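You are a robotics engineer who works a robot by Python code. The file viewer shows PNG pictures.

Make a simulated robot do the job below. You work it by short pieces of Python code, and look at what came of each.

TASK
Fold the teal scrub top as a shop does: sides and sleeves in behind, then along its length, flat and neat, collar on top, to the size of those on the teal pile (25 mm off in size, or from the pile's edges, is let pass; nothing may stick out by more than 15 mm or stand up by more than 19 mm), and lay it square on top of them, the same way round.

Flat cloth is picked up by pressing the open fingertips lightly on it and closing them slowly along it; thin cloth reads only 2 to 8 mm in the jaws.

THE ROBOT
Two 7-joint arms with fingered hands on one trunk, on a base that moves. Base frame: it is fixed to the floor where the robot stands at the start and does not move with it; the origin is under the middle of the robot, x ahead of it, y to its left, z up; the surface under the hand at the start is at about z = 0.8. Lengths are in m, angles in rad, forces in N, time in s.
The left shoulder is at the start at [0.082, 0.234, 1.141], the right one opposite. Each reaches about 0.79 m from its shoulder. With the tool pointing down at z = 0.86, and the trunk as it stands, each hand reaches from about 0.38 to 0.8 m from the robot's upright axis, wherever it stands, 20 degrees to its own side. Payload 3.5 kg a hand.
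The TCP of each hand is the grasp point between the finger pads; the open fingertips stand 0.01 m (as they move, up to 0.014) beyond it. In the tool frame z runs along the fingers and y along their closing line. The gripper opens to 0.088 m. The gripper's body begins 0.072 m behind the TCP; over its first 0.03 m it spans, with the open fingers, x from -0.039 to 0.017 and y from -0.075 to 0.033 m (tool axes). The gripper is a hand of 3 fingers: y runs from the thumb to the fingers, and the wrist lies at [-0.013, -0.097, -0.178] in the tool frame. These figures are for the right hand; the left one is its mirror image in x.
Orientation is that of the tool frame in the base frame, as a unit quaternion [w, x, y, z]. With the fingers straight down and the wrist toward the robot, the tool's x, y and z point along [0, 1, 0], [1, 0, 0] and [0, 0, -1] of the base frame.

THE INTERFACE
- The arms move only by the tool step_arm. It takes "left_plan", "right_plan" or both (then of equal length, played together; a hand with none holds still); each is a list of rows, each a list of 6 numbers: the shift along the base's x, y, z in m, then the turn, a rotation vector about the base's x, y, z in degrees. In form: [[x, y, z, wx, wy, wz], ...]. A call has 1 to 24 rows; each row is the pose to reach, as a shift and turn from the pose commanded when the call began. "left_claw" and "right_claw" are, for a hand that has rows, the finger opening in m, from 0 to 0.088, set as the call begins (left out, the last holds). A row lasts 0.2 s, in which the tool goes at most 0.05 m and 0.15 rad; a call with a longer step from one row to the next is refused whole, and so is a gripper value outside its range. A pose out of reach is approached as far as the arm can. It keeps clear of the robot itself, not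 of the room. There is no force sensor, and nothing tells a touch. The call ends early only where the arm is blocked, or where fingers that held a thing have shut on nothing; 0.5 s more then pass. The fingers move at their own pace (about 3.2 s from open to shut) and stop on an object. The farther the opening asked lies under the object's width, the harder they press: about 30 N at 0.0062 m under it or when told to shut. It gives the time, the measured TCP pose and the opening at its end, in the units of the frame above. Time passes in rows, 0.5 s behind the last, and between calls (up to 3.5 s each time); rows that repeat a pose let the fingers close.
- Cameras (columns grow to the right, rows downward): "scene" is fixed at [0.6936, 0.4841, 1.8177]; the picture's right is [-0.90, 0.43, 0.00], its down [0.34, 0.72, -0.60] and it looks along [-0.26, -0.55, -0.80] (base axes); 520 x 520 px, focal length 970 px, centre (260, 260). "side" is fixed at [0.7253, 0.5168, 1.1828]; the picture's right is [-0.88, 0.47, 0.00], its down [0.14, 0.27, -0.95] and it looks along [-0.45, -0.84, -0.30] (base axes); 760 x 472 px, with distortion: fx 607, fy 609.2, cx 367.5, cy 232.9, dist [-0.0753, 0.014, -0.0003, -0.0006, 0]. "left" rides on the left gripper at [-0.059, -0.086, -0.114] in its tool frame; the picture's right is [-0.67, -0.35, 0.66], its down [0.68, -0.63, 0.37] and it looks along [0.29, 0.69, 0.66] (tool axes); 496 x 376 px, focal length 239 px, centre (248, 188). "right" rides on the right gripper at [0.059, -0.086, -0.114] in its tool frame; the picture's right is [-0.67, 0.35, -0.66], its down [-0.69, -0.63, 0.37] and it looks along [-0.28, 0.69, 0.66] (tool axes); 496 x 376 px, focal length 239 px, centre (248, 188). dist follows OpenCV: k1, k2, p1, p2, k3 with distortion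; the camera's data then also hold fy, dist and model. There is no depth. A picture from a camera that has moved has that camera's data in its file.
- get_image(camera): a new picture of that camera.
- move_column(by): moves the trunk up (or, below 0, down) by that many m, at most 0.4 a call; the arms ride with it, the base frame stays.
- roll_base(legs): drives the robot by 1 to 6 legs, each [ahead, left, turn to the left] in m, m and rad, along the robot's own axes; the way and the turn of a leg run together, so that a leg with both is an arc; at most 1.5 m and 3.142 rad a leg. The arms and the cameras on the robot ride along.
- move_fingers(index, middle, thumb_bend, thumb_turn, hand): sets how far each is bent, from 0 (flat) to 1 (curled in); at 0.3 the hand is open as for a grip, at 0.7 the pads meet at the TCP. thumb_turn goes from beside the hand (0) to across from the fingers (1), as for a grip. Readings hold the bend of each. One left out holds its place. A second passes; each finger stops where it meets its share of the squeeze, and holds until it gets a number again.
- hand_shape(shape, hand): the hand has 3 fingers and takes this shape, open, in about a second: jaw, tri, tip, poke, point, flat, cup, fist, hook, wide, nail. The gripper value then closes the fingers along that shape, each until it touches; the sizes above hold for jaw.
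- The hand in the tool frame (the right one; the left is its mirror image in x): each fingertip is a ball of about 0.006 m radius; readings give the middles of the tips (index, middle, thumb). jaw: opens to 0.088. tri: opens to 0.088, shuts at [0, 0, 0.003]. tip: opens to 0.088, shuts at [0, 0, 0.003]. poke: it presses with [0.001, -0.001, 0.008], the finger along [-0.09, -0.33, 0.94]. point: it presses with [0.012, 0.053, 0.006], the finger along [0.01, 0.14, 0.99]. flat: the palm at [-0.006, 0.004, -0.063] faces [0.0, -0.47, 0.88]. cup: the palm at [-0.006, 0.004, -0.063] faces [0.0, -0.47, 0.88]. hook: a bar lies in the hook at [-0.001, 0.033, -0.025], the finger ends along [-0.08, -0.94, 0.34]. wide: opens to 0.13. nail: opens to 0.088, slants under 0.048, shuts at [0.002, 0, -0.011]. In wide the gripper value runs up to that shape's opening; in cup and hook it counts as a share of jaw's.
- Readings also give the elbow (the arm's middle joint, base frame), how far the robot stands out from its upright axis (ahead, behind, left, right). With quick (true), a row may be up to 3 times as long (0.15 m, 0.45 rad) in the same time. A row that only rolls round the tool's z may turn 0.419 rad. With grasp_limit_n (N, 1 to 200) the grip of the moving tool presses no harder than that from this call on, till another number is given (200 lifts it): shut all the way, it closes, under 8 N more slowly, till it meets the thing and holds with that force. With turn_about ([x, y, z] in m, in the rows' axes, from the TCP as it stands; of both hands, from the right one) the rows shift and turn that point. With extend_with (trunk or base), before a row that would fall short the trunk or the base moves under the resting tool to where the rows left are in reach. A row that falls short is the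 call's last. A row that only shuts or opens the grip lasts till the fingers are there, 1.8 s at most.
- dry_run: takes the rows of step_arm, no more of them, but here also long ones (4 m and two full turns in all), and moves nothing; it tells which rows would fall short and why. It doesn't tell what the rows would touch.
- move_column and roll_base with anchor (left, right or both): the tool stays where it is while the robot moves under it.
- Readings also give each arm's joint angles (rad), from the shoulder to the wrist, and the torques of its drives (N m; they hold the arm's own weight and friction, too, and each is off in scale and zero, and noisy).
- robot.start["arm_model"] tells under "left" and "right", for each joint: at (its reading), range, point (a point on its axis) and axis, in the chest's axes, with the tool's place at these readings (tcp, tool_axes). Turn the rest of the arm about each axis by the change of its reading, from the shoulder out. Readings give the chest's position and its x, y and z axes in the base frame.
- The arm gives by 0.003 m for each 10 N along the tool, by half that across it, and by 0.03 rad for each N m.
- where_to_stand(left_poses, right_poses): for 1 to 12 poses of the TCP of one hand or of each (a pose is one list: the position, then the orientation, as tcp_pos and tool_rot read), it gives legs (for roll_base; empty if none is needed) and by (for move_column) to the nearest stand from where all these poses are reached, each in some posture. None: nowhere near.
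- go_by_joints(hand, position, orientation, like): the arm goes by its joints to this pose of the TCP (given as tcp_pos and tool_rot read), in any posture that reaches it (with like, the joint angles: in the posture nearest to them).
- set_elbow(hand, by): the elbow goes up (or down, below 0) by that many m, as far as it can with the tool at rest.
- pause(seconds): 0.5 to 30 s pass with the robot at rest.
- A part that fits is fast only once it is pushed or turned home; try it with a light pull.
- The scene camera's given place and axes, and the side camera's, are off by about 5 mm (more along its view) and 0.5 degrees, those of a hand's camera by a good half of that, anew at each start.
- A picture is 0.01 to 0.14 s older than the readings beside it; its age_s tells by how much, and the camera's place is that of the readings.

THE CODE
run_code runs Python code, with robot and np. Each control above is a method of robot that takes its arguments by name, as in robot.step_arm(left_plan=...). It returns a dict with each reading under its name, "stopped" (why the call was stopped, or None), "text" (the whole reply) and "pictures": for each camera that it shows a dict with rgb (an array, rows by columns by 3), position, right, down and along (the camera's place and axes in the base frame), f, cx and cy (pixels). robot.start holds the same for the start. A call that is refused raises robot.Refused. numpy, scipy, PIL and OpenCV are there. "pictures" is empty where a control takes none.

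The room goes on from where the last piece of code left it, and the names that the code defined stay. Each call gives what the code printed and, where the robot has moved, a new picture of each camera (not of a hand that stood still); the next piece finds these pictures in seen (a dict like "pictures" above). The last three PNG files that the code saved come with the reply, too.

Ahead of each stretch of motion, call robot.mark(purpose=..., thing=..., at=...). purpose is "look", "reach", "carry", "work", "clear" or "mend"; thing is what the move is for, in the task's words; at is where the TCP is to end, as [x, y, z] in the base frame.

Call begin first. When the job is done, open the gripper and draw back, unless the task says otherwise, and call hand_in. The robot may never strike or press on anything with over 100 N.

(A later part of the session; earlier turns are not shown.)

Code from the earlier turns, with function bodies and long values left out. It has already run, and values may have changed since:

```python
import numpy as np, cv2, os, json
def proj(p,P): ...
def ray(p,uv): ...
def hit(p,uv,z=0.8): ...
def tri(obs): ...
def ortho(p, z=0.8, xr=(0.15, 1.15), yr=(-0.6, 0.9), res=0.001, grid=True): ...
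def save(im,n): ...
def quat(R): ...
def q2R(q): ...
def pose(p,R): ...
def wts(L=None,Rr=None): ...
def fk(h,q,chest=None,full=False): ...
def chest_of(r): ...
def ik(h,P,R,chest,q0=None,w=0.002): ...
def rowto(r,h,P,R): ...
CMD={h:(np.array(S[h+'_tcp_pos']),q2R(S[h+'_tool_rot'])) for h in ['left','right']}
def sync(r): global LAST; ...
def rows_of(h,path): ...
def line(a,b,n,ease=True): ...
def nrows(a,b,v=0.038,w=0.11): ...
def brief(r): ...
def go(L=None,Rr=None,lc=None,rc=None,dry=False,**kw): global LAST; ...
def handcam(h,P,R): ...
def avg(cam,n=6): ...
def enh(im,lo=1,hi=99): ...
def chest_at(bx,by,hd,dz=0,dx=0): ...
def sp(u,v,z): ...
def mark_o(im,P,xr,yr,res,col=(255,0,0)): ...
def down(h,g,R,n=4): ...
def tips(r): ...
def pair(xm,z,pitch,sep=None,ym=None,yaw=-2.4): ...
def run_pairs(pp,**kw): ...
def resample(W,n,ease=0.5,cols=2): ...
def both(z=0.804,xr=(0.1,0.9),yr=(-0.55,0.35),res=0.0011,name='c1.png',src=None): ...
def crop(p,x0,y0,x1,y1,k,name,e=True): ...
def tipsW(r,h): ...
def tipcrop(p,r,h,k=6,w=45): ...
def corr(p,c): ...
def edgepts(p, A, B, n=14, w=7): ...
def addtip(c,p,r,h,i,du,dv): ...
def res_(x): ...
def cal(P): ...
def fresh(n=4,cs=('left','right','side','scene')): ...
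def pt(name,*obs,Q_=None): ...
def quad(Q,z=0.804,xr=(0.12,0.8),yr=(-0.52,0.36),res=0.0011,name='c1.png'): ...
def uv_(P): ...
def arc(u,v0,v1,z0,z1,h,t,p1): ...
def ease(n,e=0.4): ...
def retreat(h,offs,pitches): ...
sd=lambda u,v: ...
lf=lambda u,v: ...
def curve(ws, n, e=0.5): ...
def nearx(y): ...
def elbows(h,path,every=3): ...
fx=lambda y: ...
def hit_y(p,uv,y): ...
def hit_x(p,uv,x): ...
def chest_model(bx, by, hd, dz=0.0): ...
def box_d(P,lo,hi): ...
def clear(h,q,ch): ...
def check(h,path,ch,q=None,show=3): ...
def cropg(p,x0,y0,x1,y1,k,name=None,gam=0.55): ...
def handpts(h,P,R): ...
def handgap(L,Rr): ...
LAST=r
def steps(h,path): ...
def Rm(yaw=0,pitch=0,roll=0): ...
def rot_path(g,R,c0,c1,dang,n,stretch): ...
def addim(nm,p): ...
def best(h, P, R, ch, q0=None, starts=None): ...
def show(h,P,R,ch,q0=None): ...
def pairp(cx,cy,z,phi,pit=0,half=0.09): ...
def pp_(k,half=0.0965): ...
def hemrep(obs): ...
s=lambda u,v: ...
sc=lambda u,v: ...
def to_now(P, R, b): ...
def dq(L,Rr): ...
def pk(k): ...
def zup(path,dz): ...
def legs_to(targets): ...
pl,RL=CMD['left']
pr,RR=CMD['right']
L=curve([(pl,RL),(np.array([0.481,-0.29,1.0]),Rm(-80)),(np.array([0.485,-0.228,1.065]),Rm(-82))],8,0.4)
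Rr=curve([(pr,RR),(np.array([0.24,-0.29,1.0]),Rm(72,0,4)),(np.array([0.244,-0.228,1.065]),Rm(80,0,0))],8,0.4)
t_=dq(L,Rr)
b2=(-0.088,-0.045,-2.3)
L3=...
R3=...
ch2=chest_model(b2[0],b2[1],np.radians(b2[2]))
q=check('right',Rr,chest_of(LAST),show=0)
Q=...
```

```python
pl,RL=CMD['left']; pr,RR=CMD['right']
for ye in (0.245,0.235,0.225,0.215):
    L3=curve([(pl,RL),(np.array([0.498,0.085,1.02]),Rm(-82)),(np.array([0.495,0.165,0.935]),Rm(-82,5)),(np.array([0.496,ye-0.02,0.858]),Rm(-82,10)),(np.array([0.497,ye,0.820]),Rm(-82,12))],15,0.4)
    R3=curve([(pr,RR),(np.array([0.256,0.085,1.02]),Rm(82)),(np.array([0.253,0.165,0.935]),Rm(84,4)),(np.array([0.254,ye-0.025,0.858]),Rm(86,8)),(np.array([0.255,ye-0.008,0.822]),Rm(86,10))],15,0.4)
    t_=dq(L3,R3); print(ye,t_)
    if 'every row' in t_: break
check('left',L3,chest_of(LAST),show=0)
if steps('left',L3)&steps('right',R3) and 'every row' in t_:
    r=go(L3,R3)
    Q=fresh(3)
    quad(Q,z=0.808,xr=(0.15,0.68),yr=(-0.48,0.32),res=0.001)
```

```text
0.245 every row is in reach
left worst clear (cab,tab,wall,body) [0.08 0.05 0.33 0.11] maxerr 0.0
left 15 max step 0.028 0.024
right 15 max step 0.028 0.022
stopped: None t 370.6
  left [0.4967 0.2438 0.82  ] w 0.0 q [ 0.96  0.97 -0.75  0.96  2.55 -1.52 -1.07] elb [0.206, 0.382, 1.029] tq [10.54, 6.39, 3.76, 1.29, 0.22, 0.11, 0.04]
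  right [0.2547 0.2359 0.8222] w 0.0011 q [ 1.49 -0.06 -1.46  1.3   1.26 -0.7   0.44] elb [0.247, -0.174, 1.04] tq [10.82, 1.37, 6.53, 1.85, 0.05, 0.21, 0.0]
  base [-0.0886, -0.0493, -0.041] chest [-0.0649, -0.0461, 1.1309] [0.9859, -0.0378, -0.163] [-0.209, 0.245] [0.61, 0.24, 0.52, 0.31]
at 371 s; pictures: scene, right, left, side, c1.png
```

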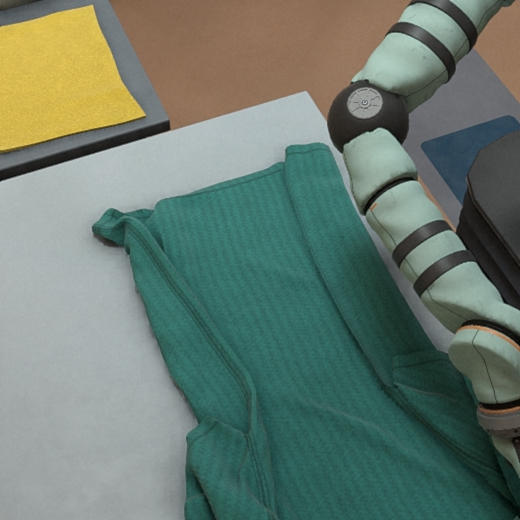

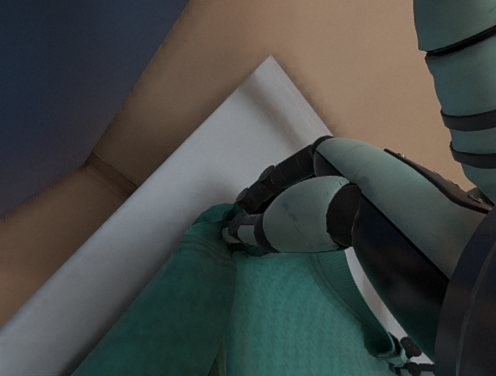

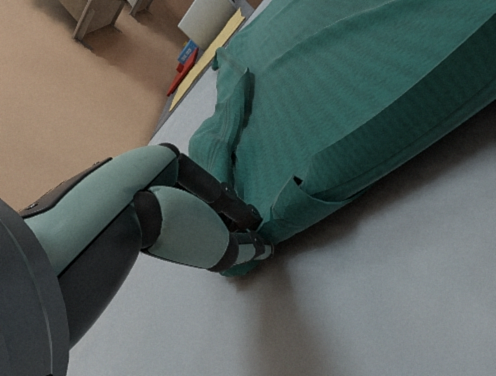

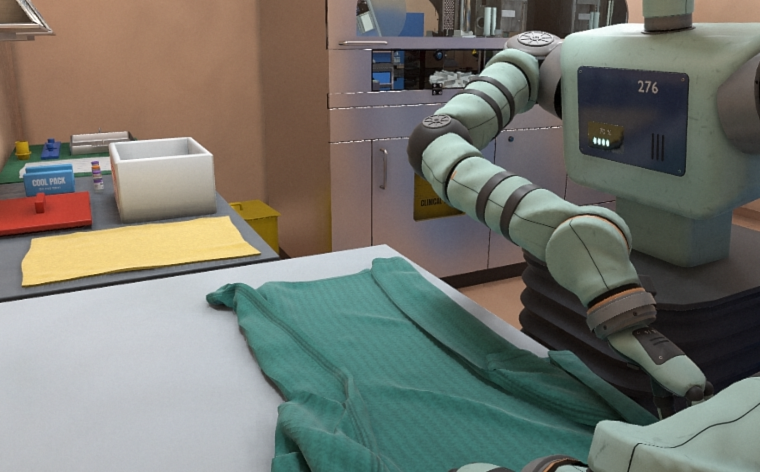

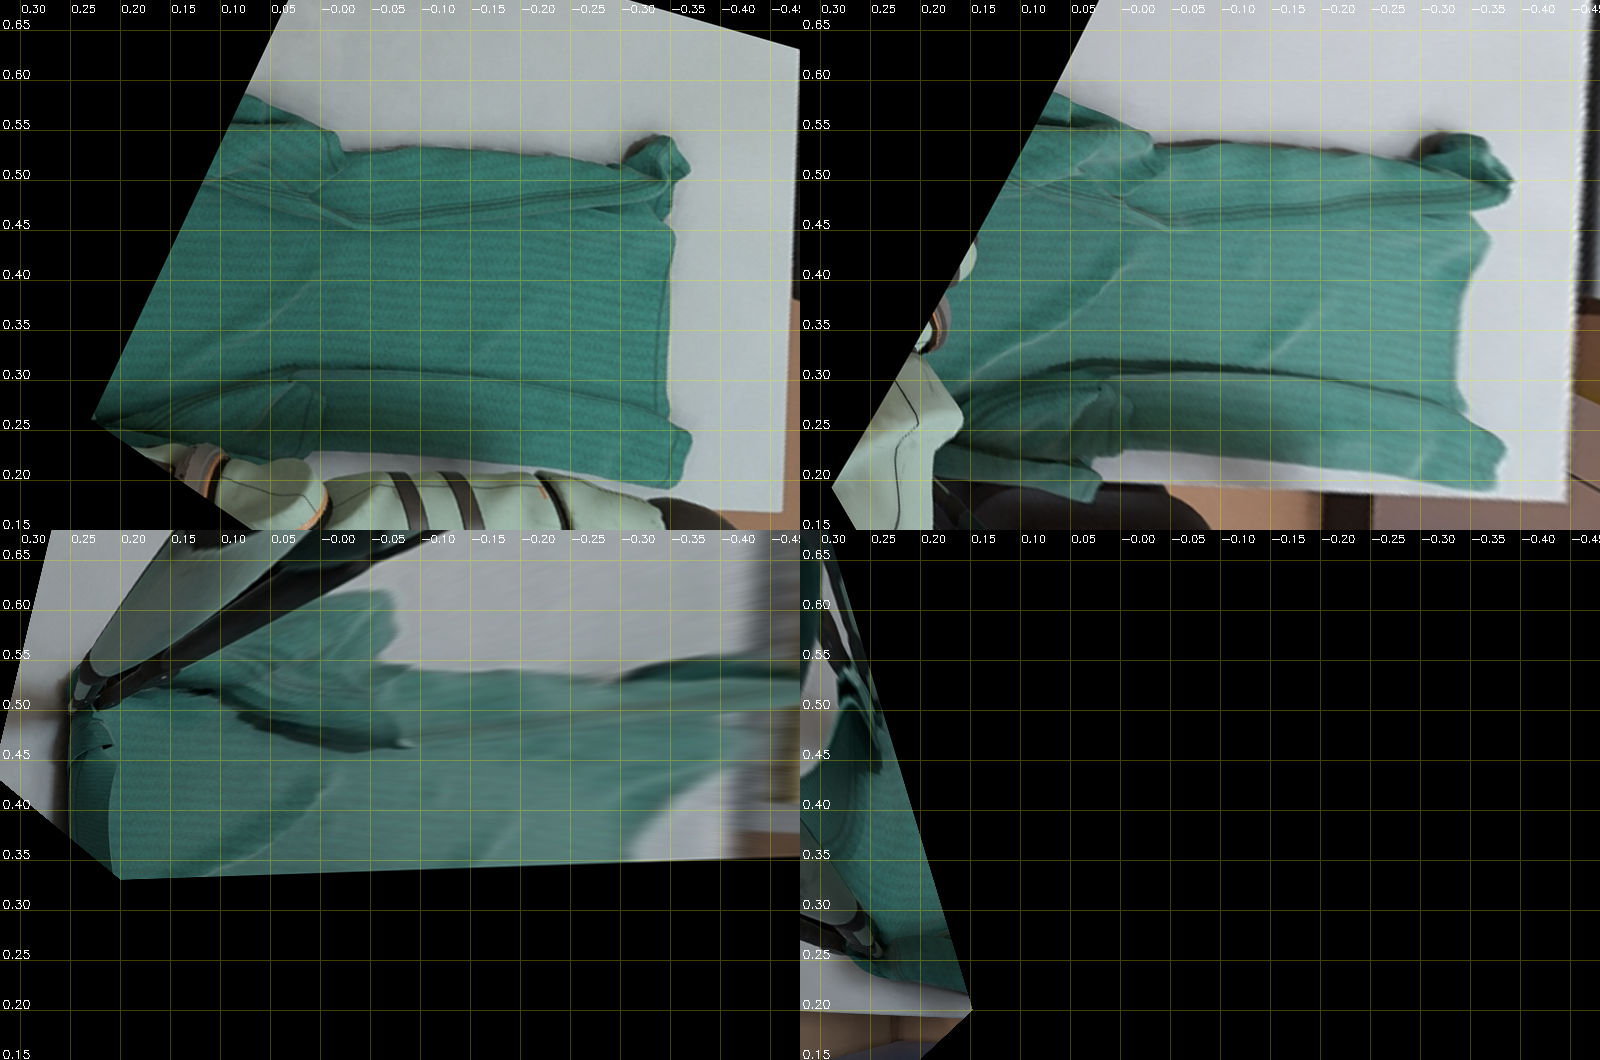

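```python
Q=fresh(4)
quad(Q,0.806,(0.12,0.70),(-0.48,0.36),0.0011,'c1.png')
crop(Q['scene'],0,0,520,520,2,'c2.png')
crop(Q['side'],0,100,760,472,2,'c3.png')
brief(LAST); tips(LAST)
print(CMD)
```

```text
stopped: None t 370.6
  left [0.4967 0.2438 0.82  ] w 0.0 q [ 0.96  0.97 -0.75  0.96  2.55 -1.52 -1.07] elb [0.206, 0.382, 1.029] tq [10.54, 6.39, 3.76, 1.29, 0.22, 0.11, 0.04]
  right [0.2547 0.2359 0.8222] w 0.0011 q [ 1.49 -0.06 -1.46  1.3   1.26 -0.7   0.44] elb [0.247, -0.174, 1.04] tq [10.82, 1.37, 6.53, 1.85, 0.05, 0.21, 0.0]
  base [-0.0886, -0.0493, -0.041] chest [-0.0649, -0.0461, 1.1309] [0.9859, -0.0378, -0.163] [-0.209, 0.245] [0.61, 0.24, 0.52, 0.31]
left [[-0.0048, 0.0003, 0.003], [0.0105, 0.002, 0.0042], [0.0007, -0.0092, 0.004]] [0.71, 0.71, 0.7, 1.0] [ 0.26  0.03 -0.16] [-0.0003 -0.0012  0.    ]
right [[0.0044, 0.012, 0.0027], [-0.0081, 0.0117, 0.0032], [0.0021, 0.0002, 0.0018]] [0.64, 0.65, 0.7, 1.0] [-0.36 -0.08 -0.15] [-0.0003 -0.0011  0.0002]
{'left': (array([0.497, 0.245, 0.82 ]), array([[ 9.90268069e-01,  1.36131835e-01,  2.89357147e-02],
       [ 1.39173101e-01, -9.68628336e-01, -2.05888309e-01],
       [ 1.73472348e-18,  2.07911691e-01, -9.78147601e-01]])), 'right': (array([0.255, 0.237, 0.822]), array([[-9.97564050e-01,  6.86967162e-02,  1.21130845e-02],
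       [ 6.97564737e-02,  9.82408811e-01,  1.73225179e-01],
       [ 8.67361738e-19,  1.73648178e-01, -9.84807753e-01]]))}
at 371 s; pictures: c1.png, c2.png, c3.png
```

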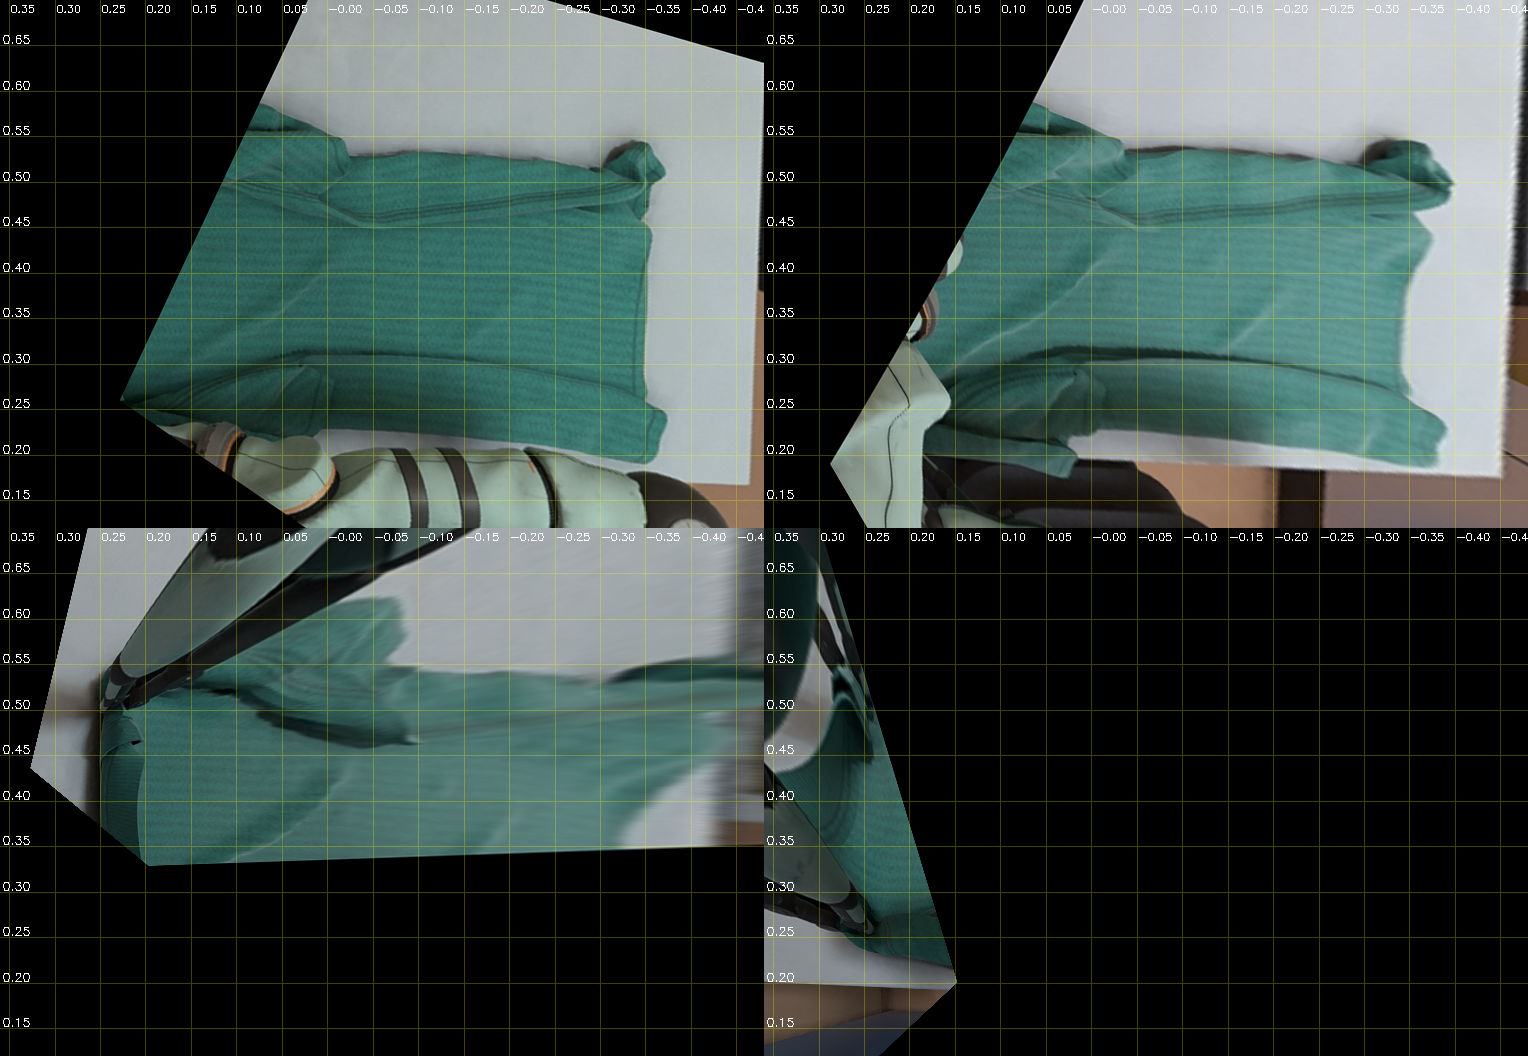

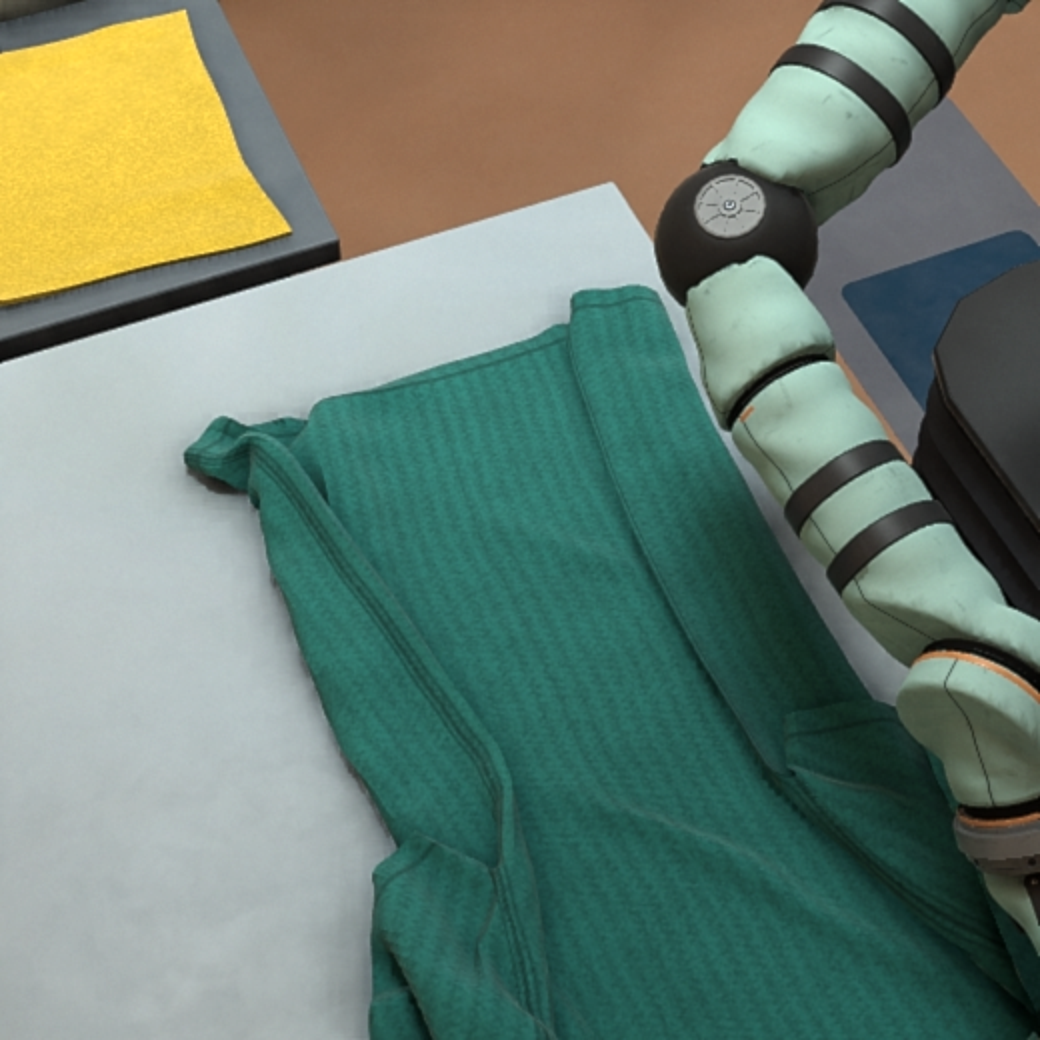

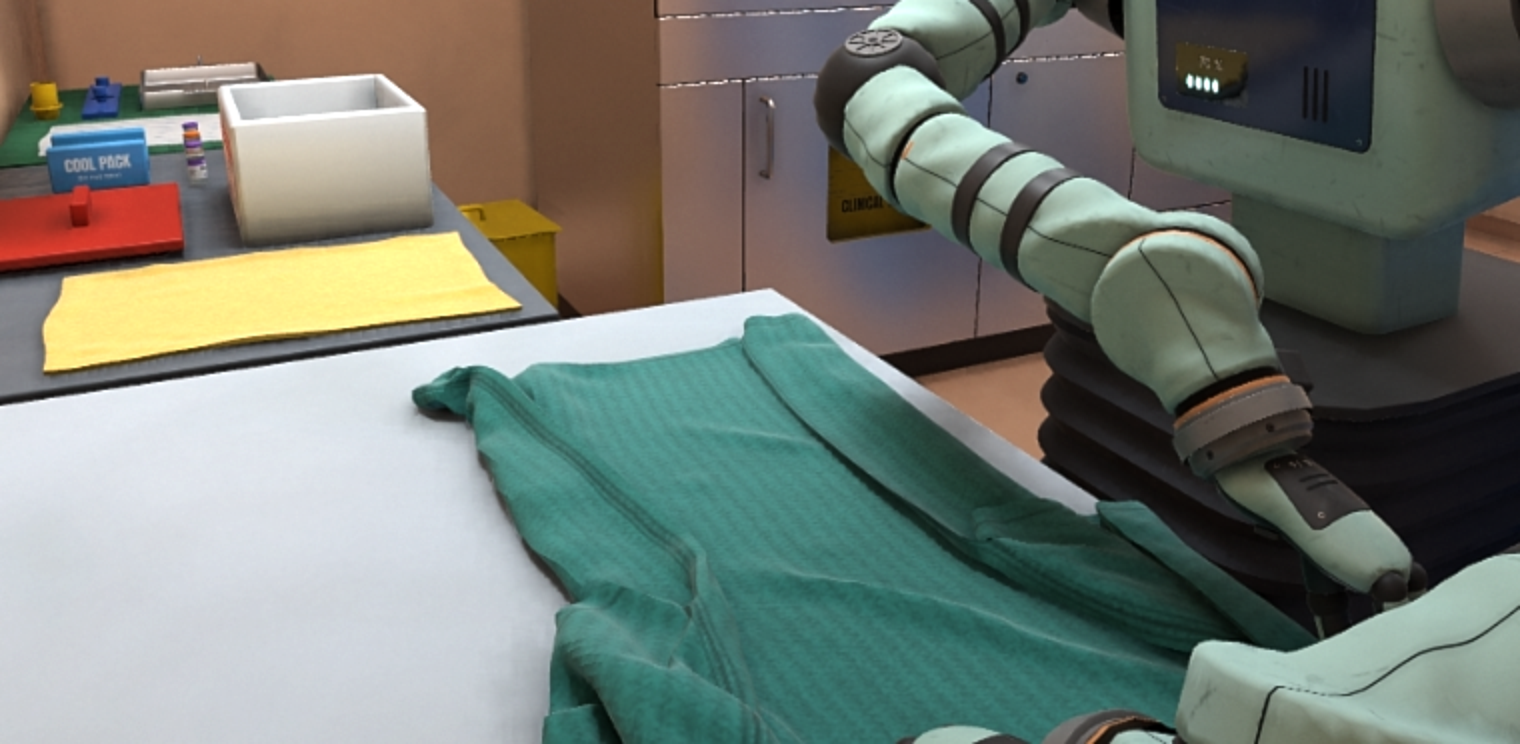

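```python
cropg(Q['left'],0,0,496,376,3,'c1.png',0.7)
cropg(Q['right'],0,0,496,376,3,'c2.png',0.7)
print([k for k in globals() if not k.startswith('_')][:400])
```

```text
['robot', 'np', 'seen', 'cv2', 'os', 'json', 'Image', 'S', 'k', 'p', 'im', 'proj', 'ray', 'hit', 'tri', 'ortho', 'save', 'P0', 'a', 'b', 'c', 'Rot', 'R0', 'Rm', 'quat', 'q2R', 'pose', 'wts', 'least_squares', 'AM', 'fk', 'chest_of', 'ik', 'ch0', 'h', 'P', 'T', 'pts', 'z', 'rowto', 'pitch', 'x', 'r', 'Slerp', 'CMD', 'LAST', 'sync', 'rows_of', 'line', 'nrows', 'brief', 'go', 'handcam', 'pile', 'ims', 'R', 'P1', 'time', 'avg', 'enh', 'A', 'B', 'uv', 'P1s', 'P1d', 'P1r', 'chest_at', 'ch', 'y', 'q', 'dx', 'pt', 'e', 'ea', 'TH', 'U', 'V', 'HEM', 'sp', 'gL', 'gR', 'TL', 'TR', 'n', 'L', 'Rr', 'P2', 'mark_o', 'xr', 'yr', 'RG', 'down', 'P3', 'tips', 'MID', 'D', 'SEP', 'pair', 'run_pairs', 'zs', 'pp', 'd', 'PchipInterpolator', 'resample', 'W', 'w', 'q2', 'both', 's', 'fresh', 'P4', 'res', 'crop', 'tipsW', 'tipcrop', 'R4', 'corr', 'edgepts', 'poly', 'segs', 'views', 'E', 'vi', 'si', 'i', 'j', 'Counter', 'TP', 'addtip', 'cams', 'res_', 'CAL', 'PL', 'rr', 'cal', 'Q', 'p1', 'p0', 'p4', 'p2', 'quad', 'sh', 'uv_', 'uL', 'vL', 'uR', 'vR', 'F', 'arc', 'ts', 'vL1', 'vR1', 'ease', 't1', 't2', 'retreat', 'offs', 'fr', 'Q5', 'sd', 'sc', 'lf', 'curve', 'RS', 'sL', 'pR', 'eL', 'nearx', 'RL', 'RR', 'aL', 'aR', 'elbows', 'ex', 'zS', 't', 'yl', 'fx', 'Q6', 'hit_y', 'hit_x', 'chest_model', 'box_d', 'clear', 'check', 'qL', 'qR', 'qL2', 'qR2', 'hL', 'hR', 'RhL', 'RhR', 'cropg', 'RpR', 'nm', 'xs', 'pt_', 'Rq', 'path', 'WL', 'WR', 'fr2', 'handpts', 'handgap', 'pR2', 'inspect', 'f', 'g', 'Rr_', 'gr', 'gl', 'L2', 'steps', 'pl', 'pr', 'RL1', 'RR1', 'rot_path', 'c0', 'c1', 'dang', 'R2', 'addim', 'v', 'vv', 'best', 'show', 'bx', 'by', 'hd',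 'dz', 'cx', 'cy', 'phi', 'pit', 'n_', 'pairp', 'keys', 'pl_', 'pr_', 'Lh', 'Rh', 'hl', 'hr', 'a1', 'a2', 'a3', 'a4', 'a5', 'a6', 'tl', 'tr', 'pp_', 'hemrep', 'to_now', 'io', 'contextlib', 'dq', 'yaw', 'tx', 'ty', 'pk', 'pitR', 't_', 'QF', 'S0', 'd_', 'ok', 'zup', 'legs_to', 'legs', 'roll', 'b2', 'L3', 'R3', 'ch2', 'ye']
at 371 s; pictures: c1.png, c2.png
```

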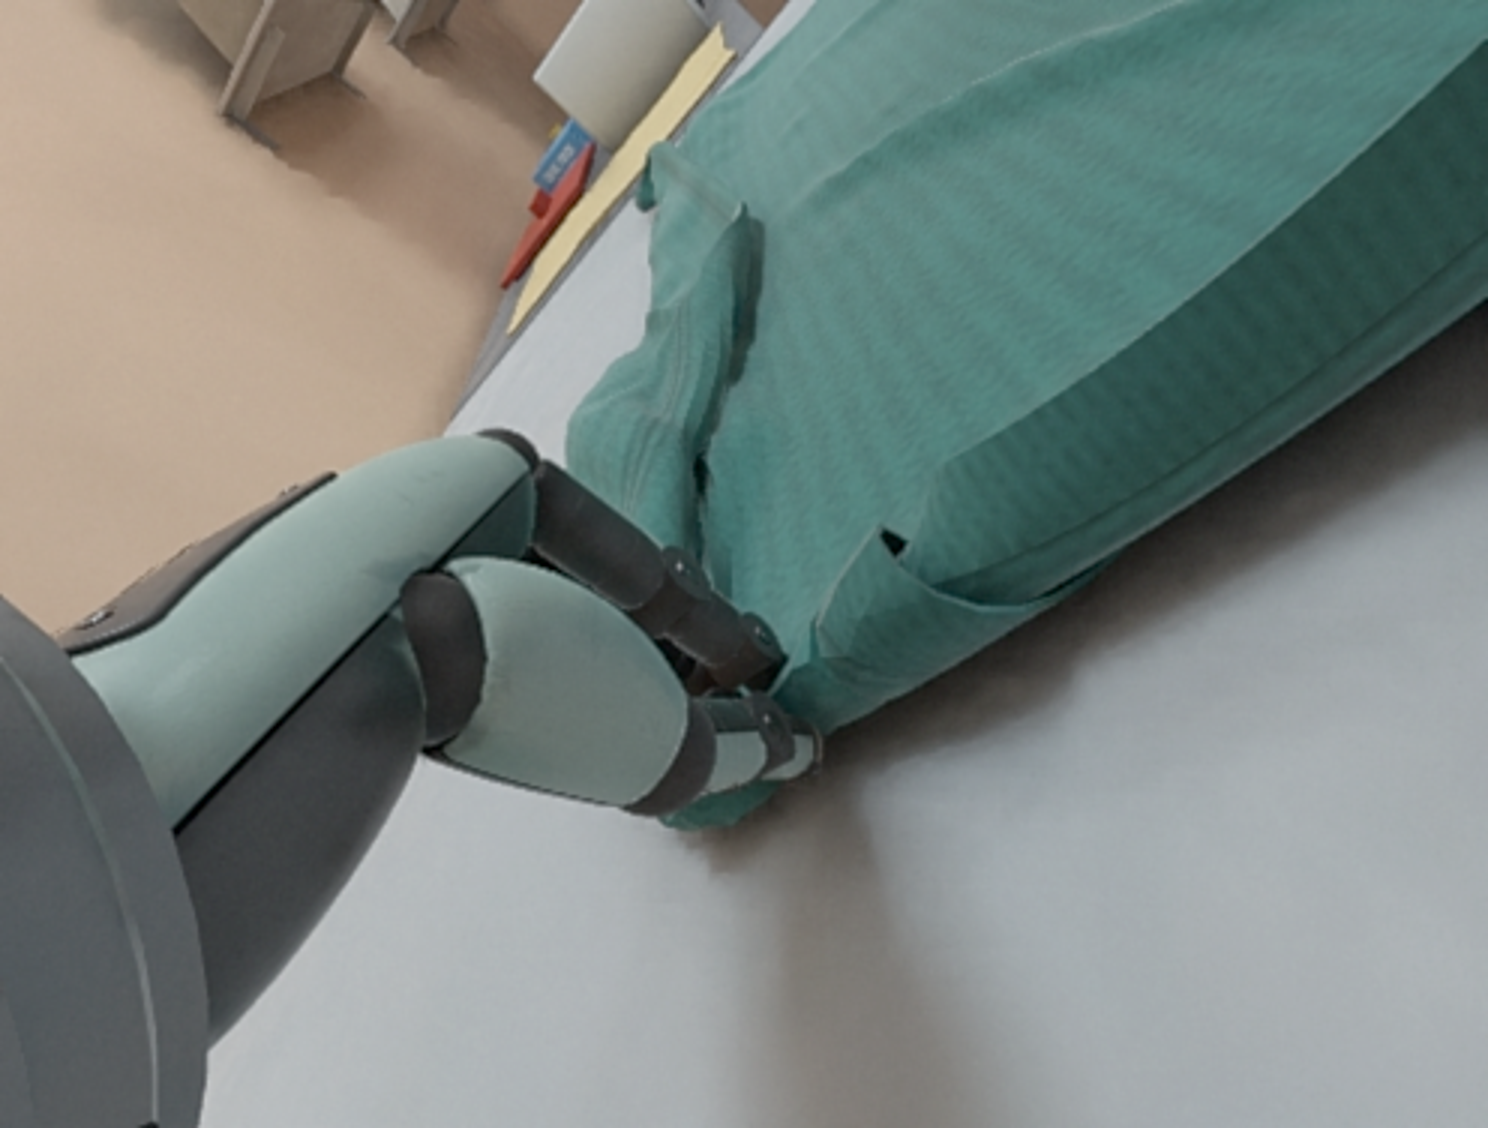

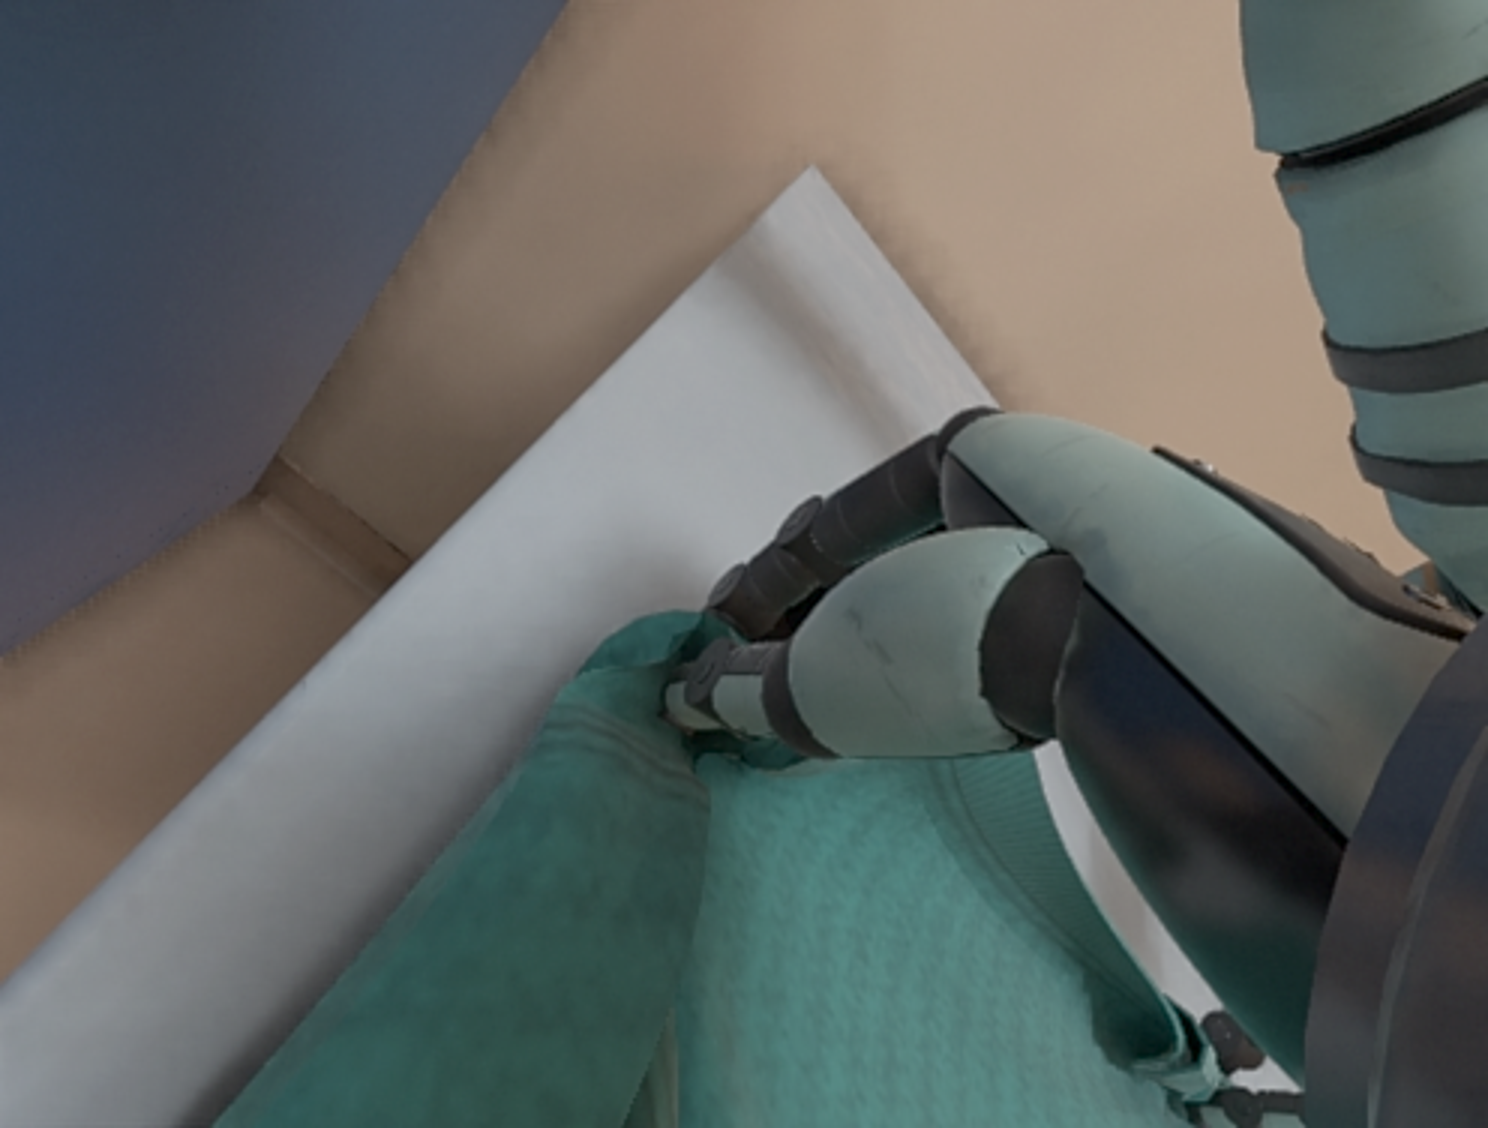

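```python
def hold(h,n): return [CMD[h]]*n
L=line(CMD['left'],(np.array([0.497,0.252,0.819]),Rm(-82,18)),4)+curve([(np.array([0.497,0.252,0.819]),Rm(-82,18)),(np.array([0.495,0.30,0.819]),Rm(-82,18)),(np.array([0.49,0.325,0.83]),Rm(-82,18)),(np.array([0.47,0.32,0.92]),Rm(-80,15))],12)
for ye,pit in [(0.29,10),(0.28,10),(0.27,10),(0.29,20),(0.28,20)]:
    Rr=line(CMD['right'],(np.array([0.255,0.242,0.822]),Rm(86,10)),4)+curve([(np.array([0.255,0.242,0.822]),Rm(86,10)),(np.array([0.256,ye,0.823]),Rm(86,pit)),(np.array([0.26,ye-0.01,0.86]),Rm(86,pit)),(np.array([0.27,0.21,0.93]),Rm(80,pit))],12)
    print(ye,pit,dq(L,Rr))
check('left',L,chest_of(LAST),show=5)
```

```text
0.29 10 right hand would fall short: row 7, 8 (row 7: the arm would meet the robot's body; short by 0.007 m and 0.0 rad; another posture of the arm reaches the last pose; with ex
0.28 10 every row is in reach
0.27 10 every row is in reach
0.29 20 every row is in reach
0.28 20 every row is in reach
   left [0.5  0.25 0.82] err 0.0 0.0 elb [0.21 0.38 1.03] clr [0.08 0.05 0.34 0.14] q [ 1.   1.  -0.7  0.9  2.6 -1.5 -1.1]
   left [0.5  0.27 0.82] err 0.0 0.0 elb [0.21 0.37 1.02] clr [0.08 0.04 0.3  0.13] q [ 1.   0.9 -0.7  0.7  2.7 -1.7 -1.2]
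   left [0.48 0.32 0.85] err 0.0 0.0 elb [0.2  0.39 1.04] clr [0.08 0.07 0.25 0.14] q [ 1.   1.  -0.7  0.7  2.8 -1.8 -1.1]
   left [0.47 0.32 0.92] err 0.0 0.0 elb [0.17 0.43 1.08] clr [0.07 0.15 0.26 0.16] q [ 0.9  1.2 -0.6  1.   2.8 -1.7 -0.9]
left worst clear (cab,tab,wall,body) [0.07 0.04 0.25 0.13] maxerr 0.0
at 371 s; pictures: scene, side
```

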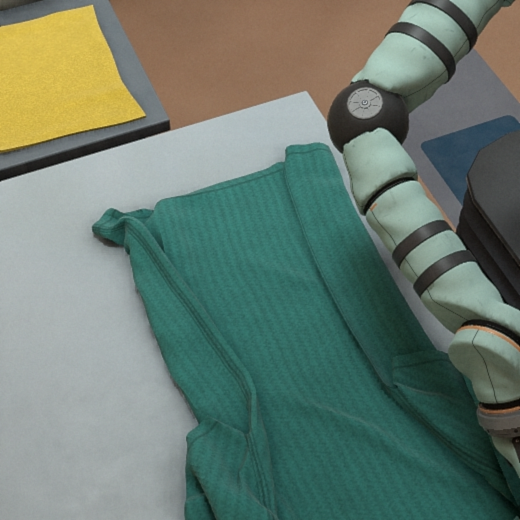

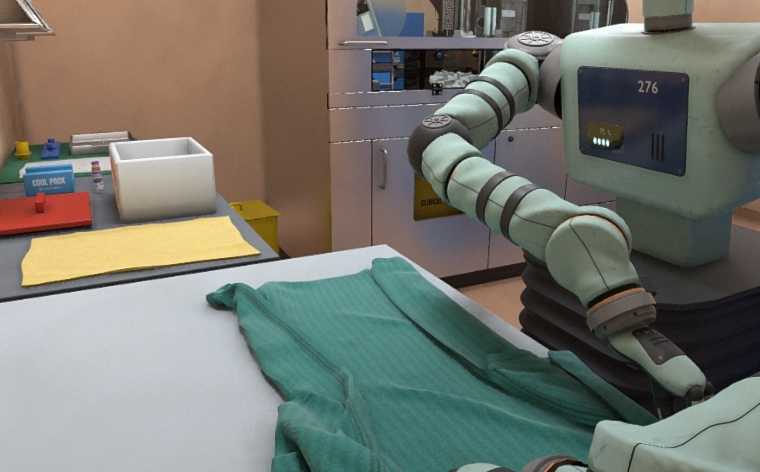

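```python
robot.mark(purpose='clear',thing='shoulders of the teal scrub top',at=[0.45,0.31,0.94])
L=line(CMD['left'],(np.array([0.497,0.252,0.819]),Rm(-82,18)),4)+curve([(np.array([0.497,0.252,0.819]),Rm(-82,18)),(np.array([0.495,0.30,0.819]),Rm(-82,18)),(np.array([0.49,0.325,0.832]),Rm(-82,18)),(np.array([0.45,0.31,0.94]),Rm(-80,10))],12)
Rr=line(CMD['right'],(np.array([0.255,0.242,0.822]),Rm(86,12)),4)+curve([(np.array([0.255,0.242,0.822]),Rm(86,12)),(np.array([0.256,0.285,0.823]),Rm(86,20)),(np.array([0.26,0.275,0.87]),Rm(86,20)),(np.array([0.29,0.16,0.95]),Rm(70,12))],12)
print(steps('left',L),steps('right',Rr),dq(L,Rr)); handgap(L,Rr)
r=go(L,Rr,lc=0.04,rc=0.04)
Q=fresh(4)
quad(Q,0.806,(0.12,0.70),(-0.48,0.40),0.0011,'c1.png')
cropg(Q['left'],0,0,496,376,3,'c2.png',0.7)
cropg(Q['right'],0,0,496,376,3,'c3.png',0.7)
```

```text
left 16 max step 0.019 0.031
right 16 max step 0.027 0.053
True True every row is in reach
hand gap [0.139 0.141 0.142 0.144 0.14  0.139 0.145 0.149 0.153 0.149 0.148 0.141
 0.134 0.129 0.128 0.129]
stopped: None t 374.7
  left [0.4496 0.3083 0.9394] w 0.0405 q [ 0.78  1.17 -0.28  1.27  2.56 -1.84 -0.65] elb [0.154, 0.434, 1.052] tq [10.11, 7.64, 5.44, 1.53, 0.5, 0.15, 0.02]
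  right [0.2898 0.1587 0.9498] w 0.04 q [ 1.68  0.3  -1.35  1.78  1.18 -0.96  1.06] elb [0.285, -0.256, 1.126] tq [11.77, 3.1, 7.19, 0.14, -0.17, 0.04, -0.05]
  base [-0.0886, -0.0493, -0.041] chest [-0.0649, -0.0463, 1.1308] [0.9859, -0.0377, -0.1631] [-0.209, 0.245] [0.56, 0.24, 0.57, 0.3]
at 375 s; pictures: scene, right, left, side, c1.png, c2.png, c3.png
```

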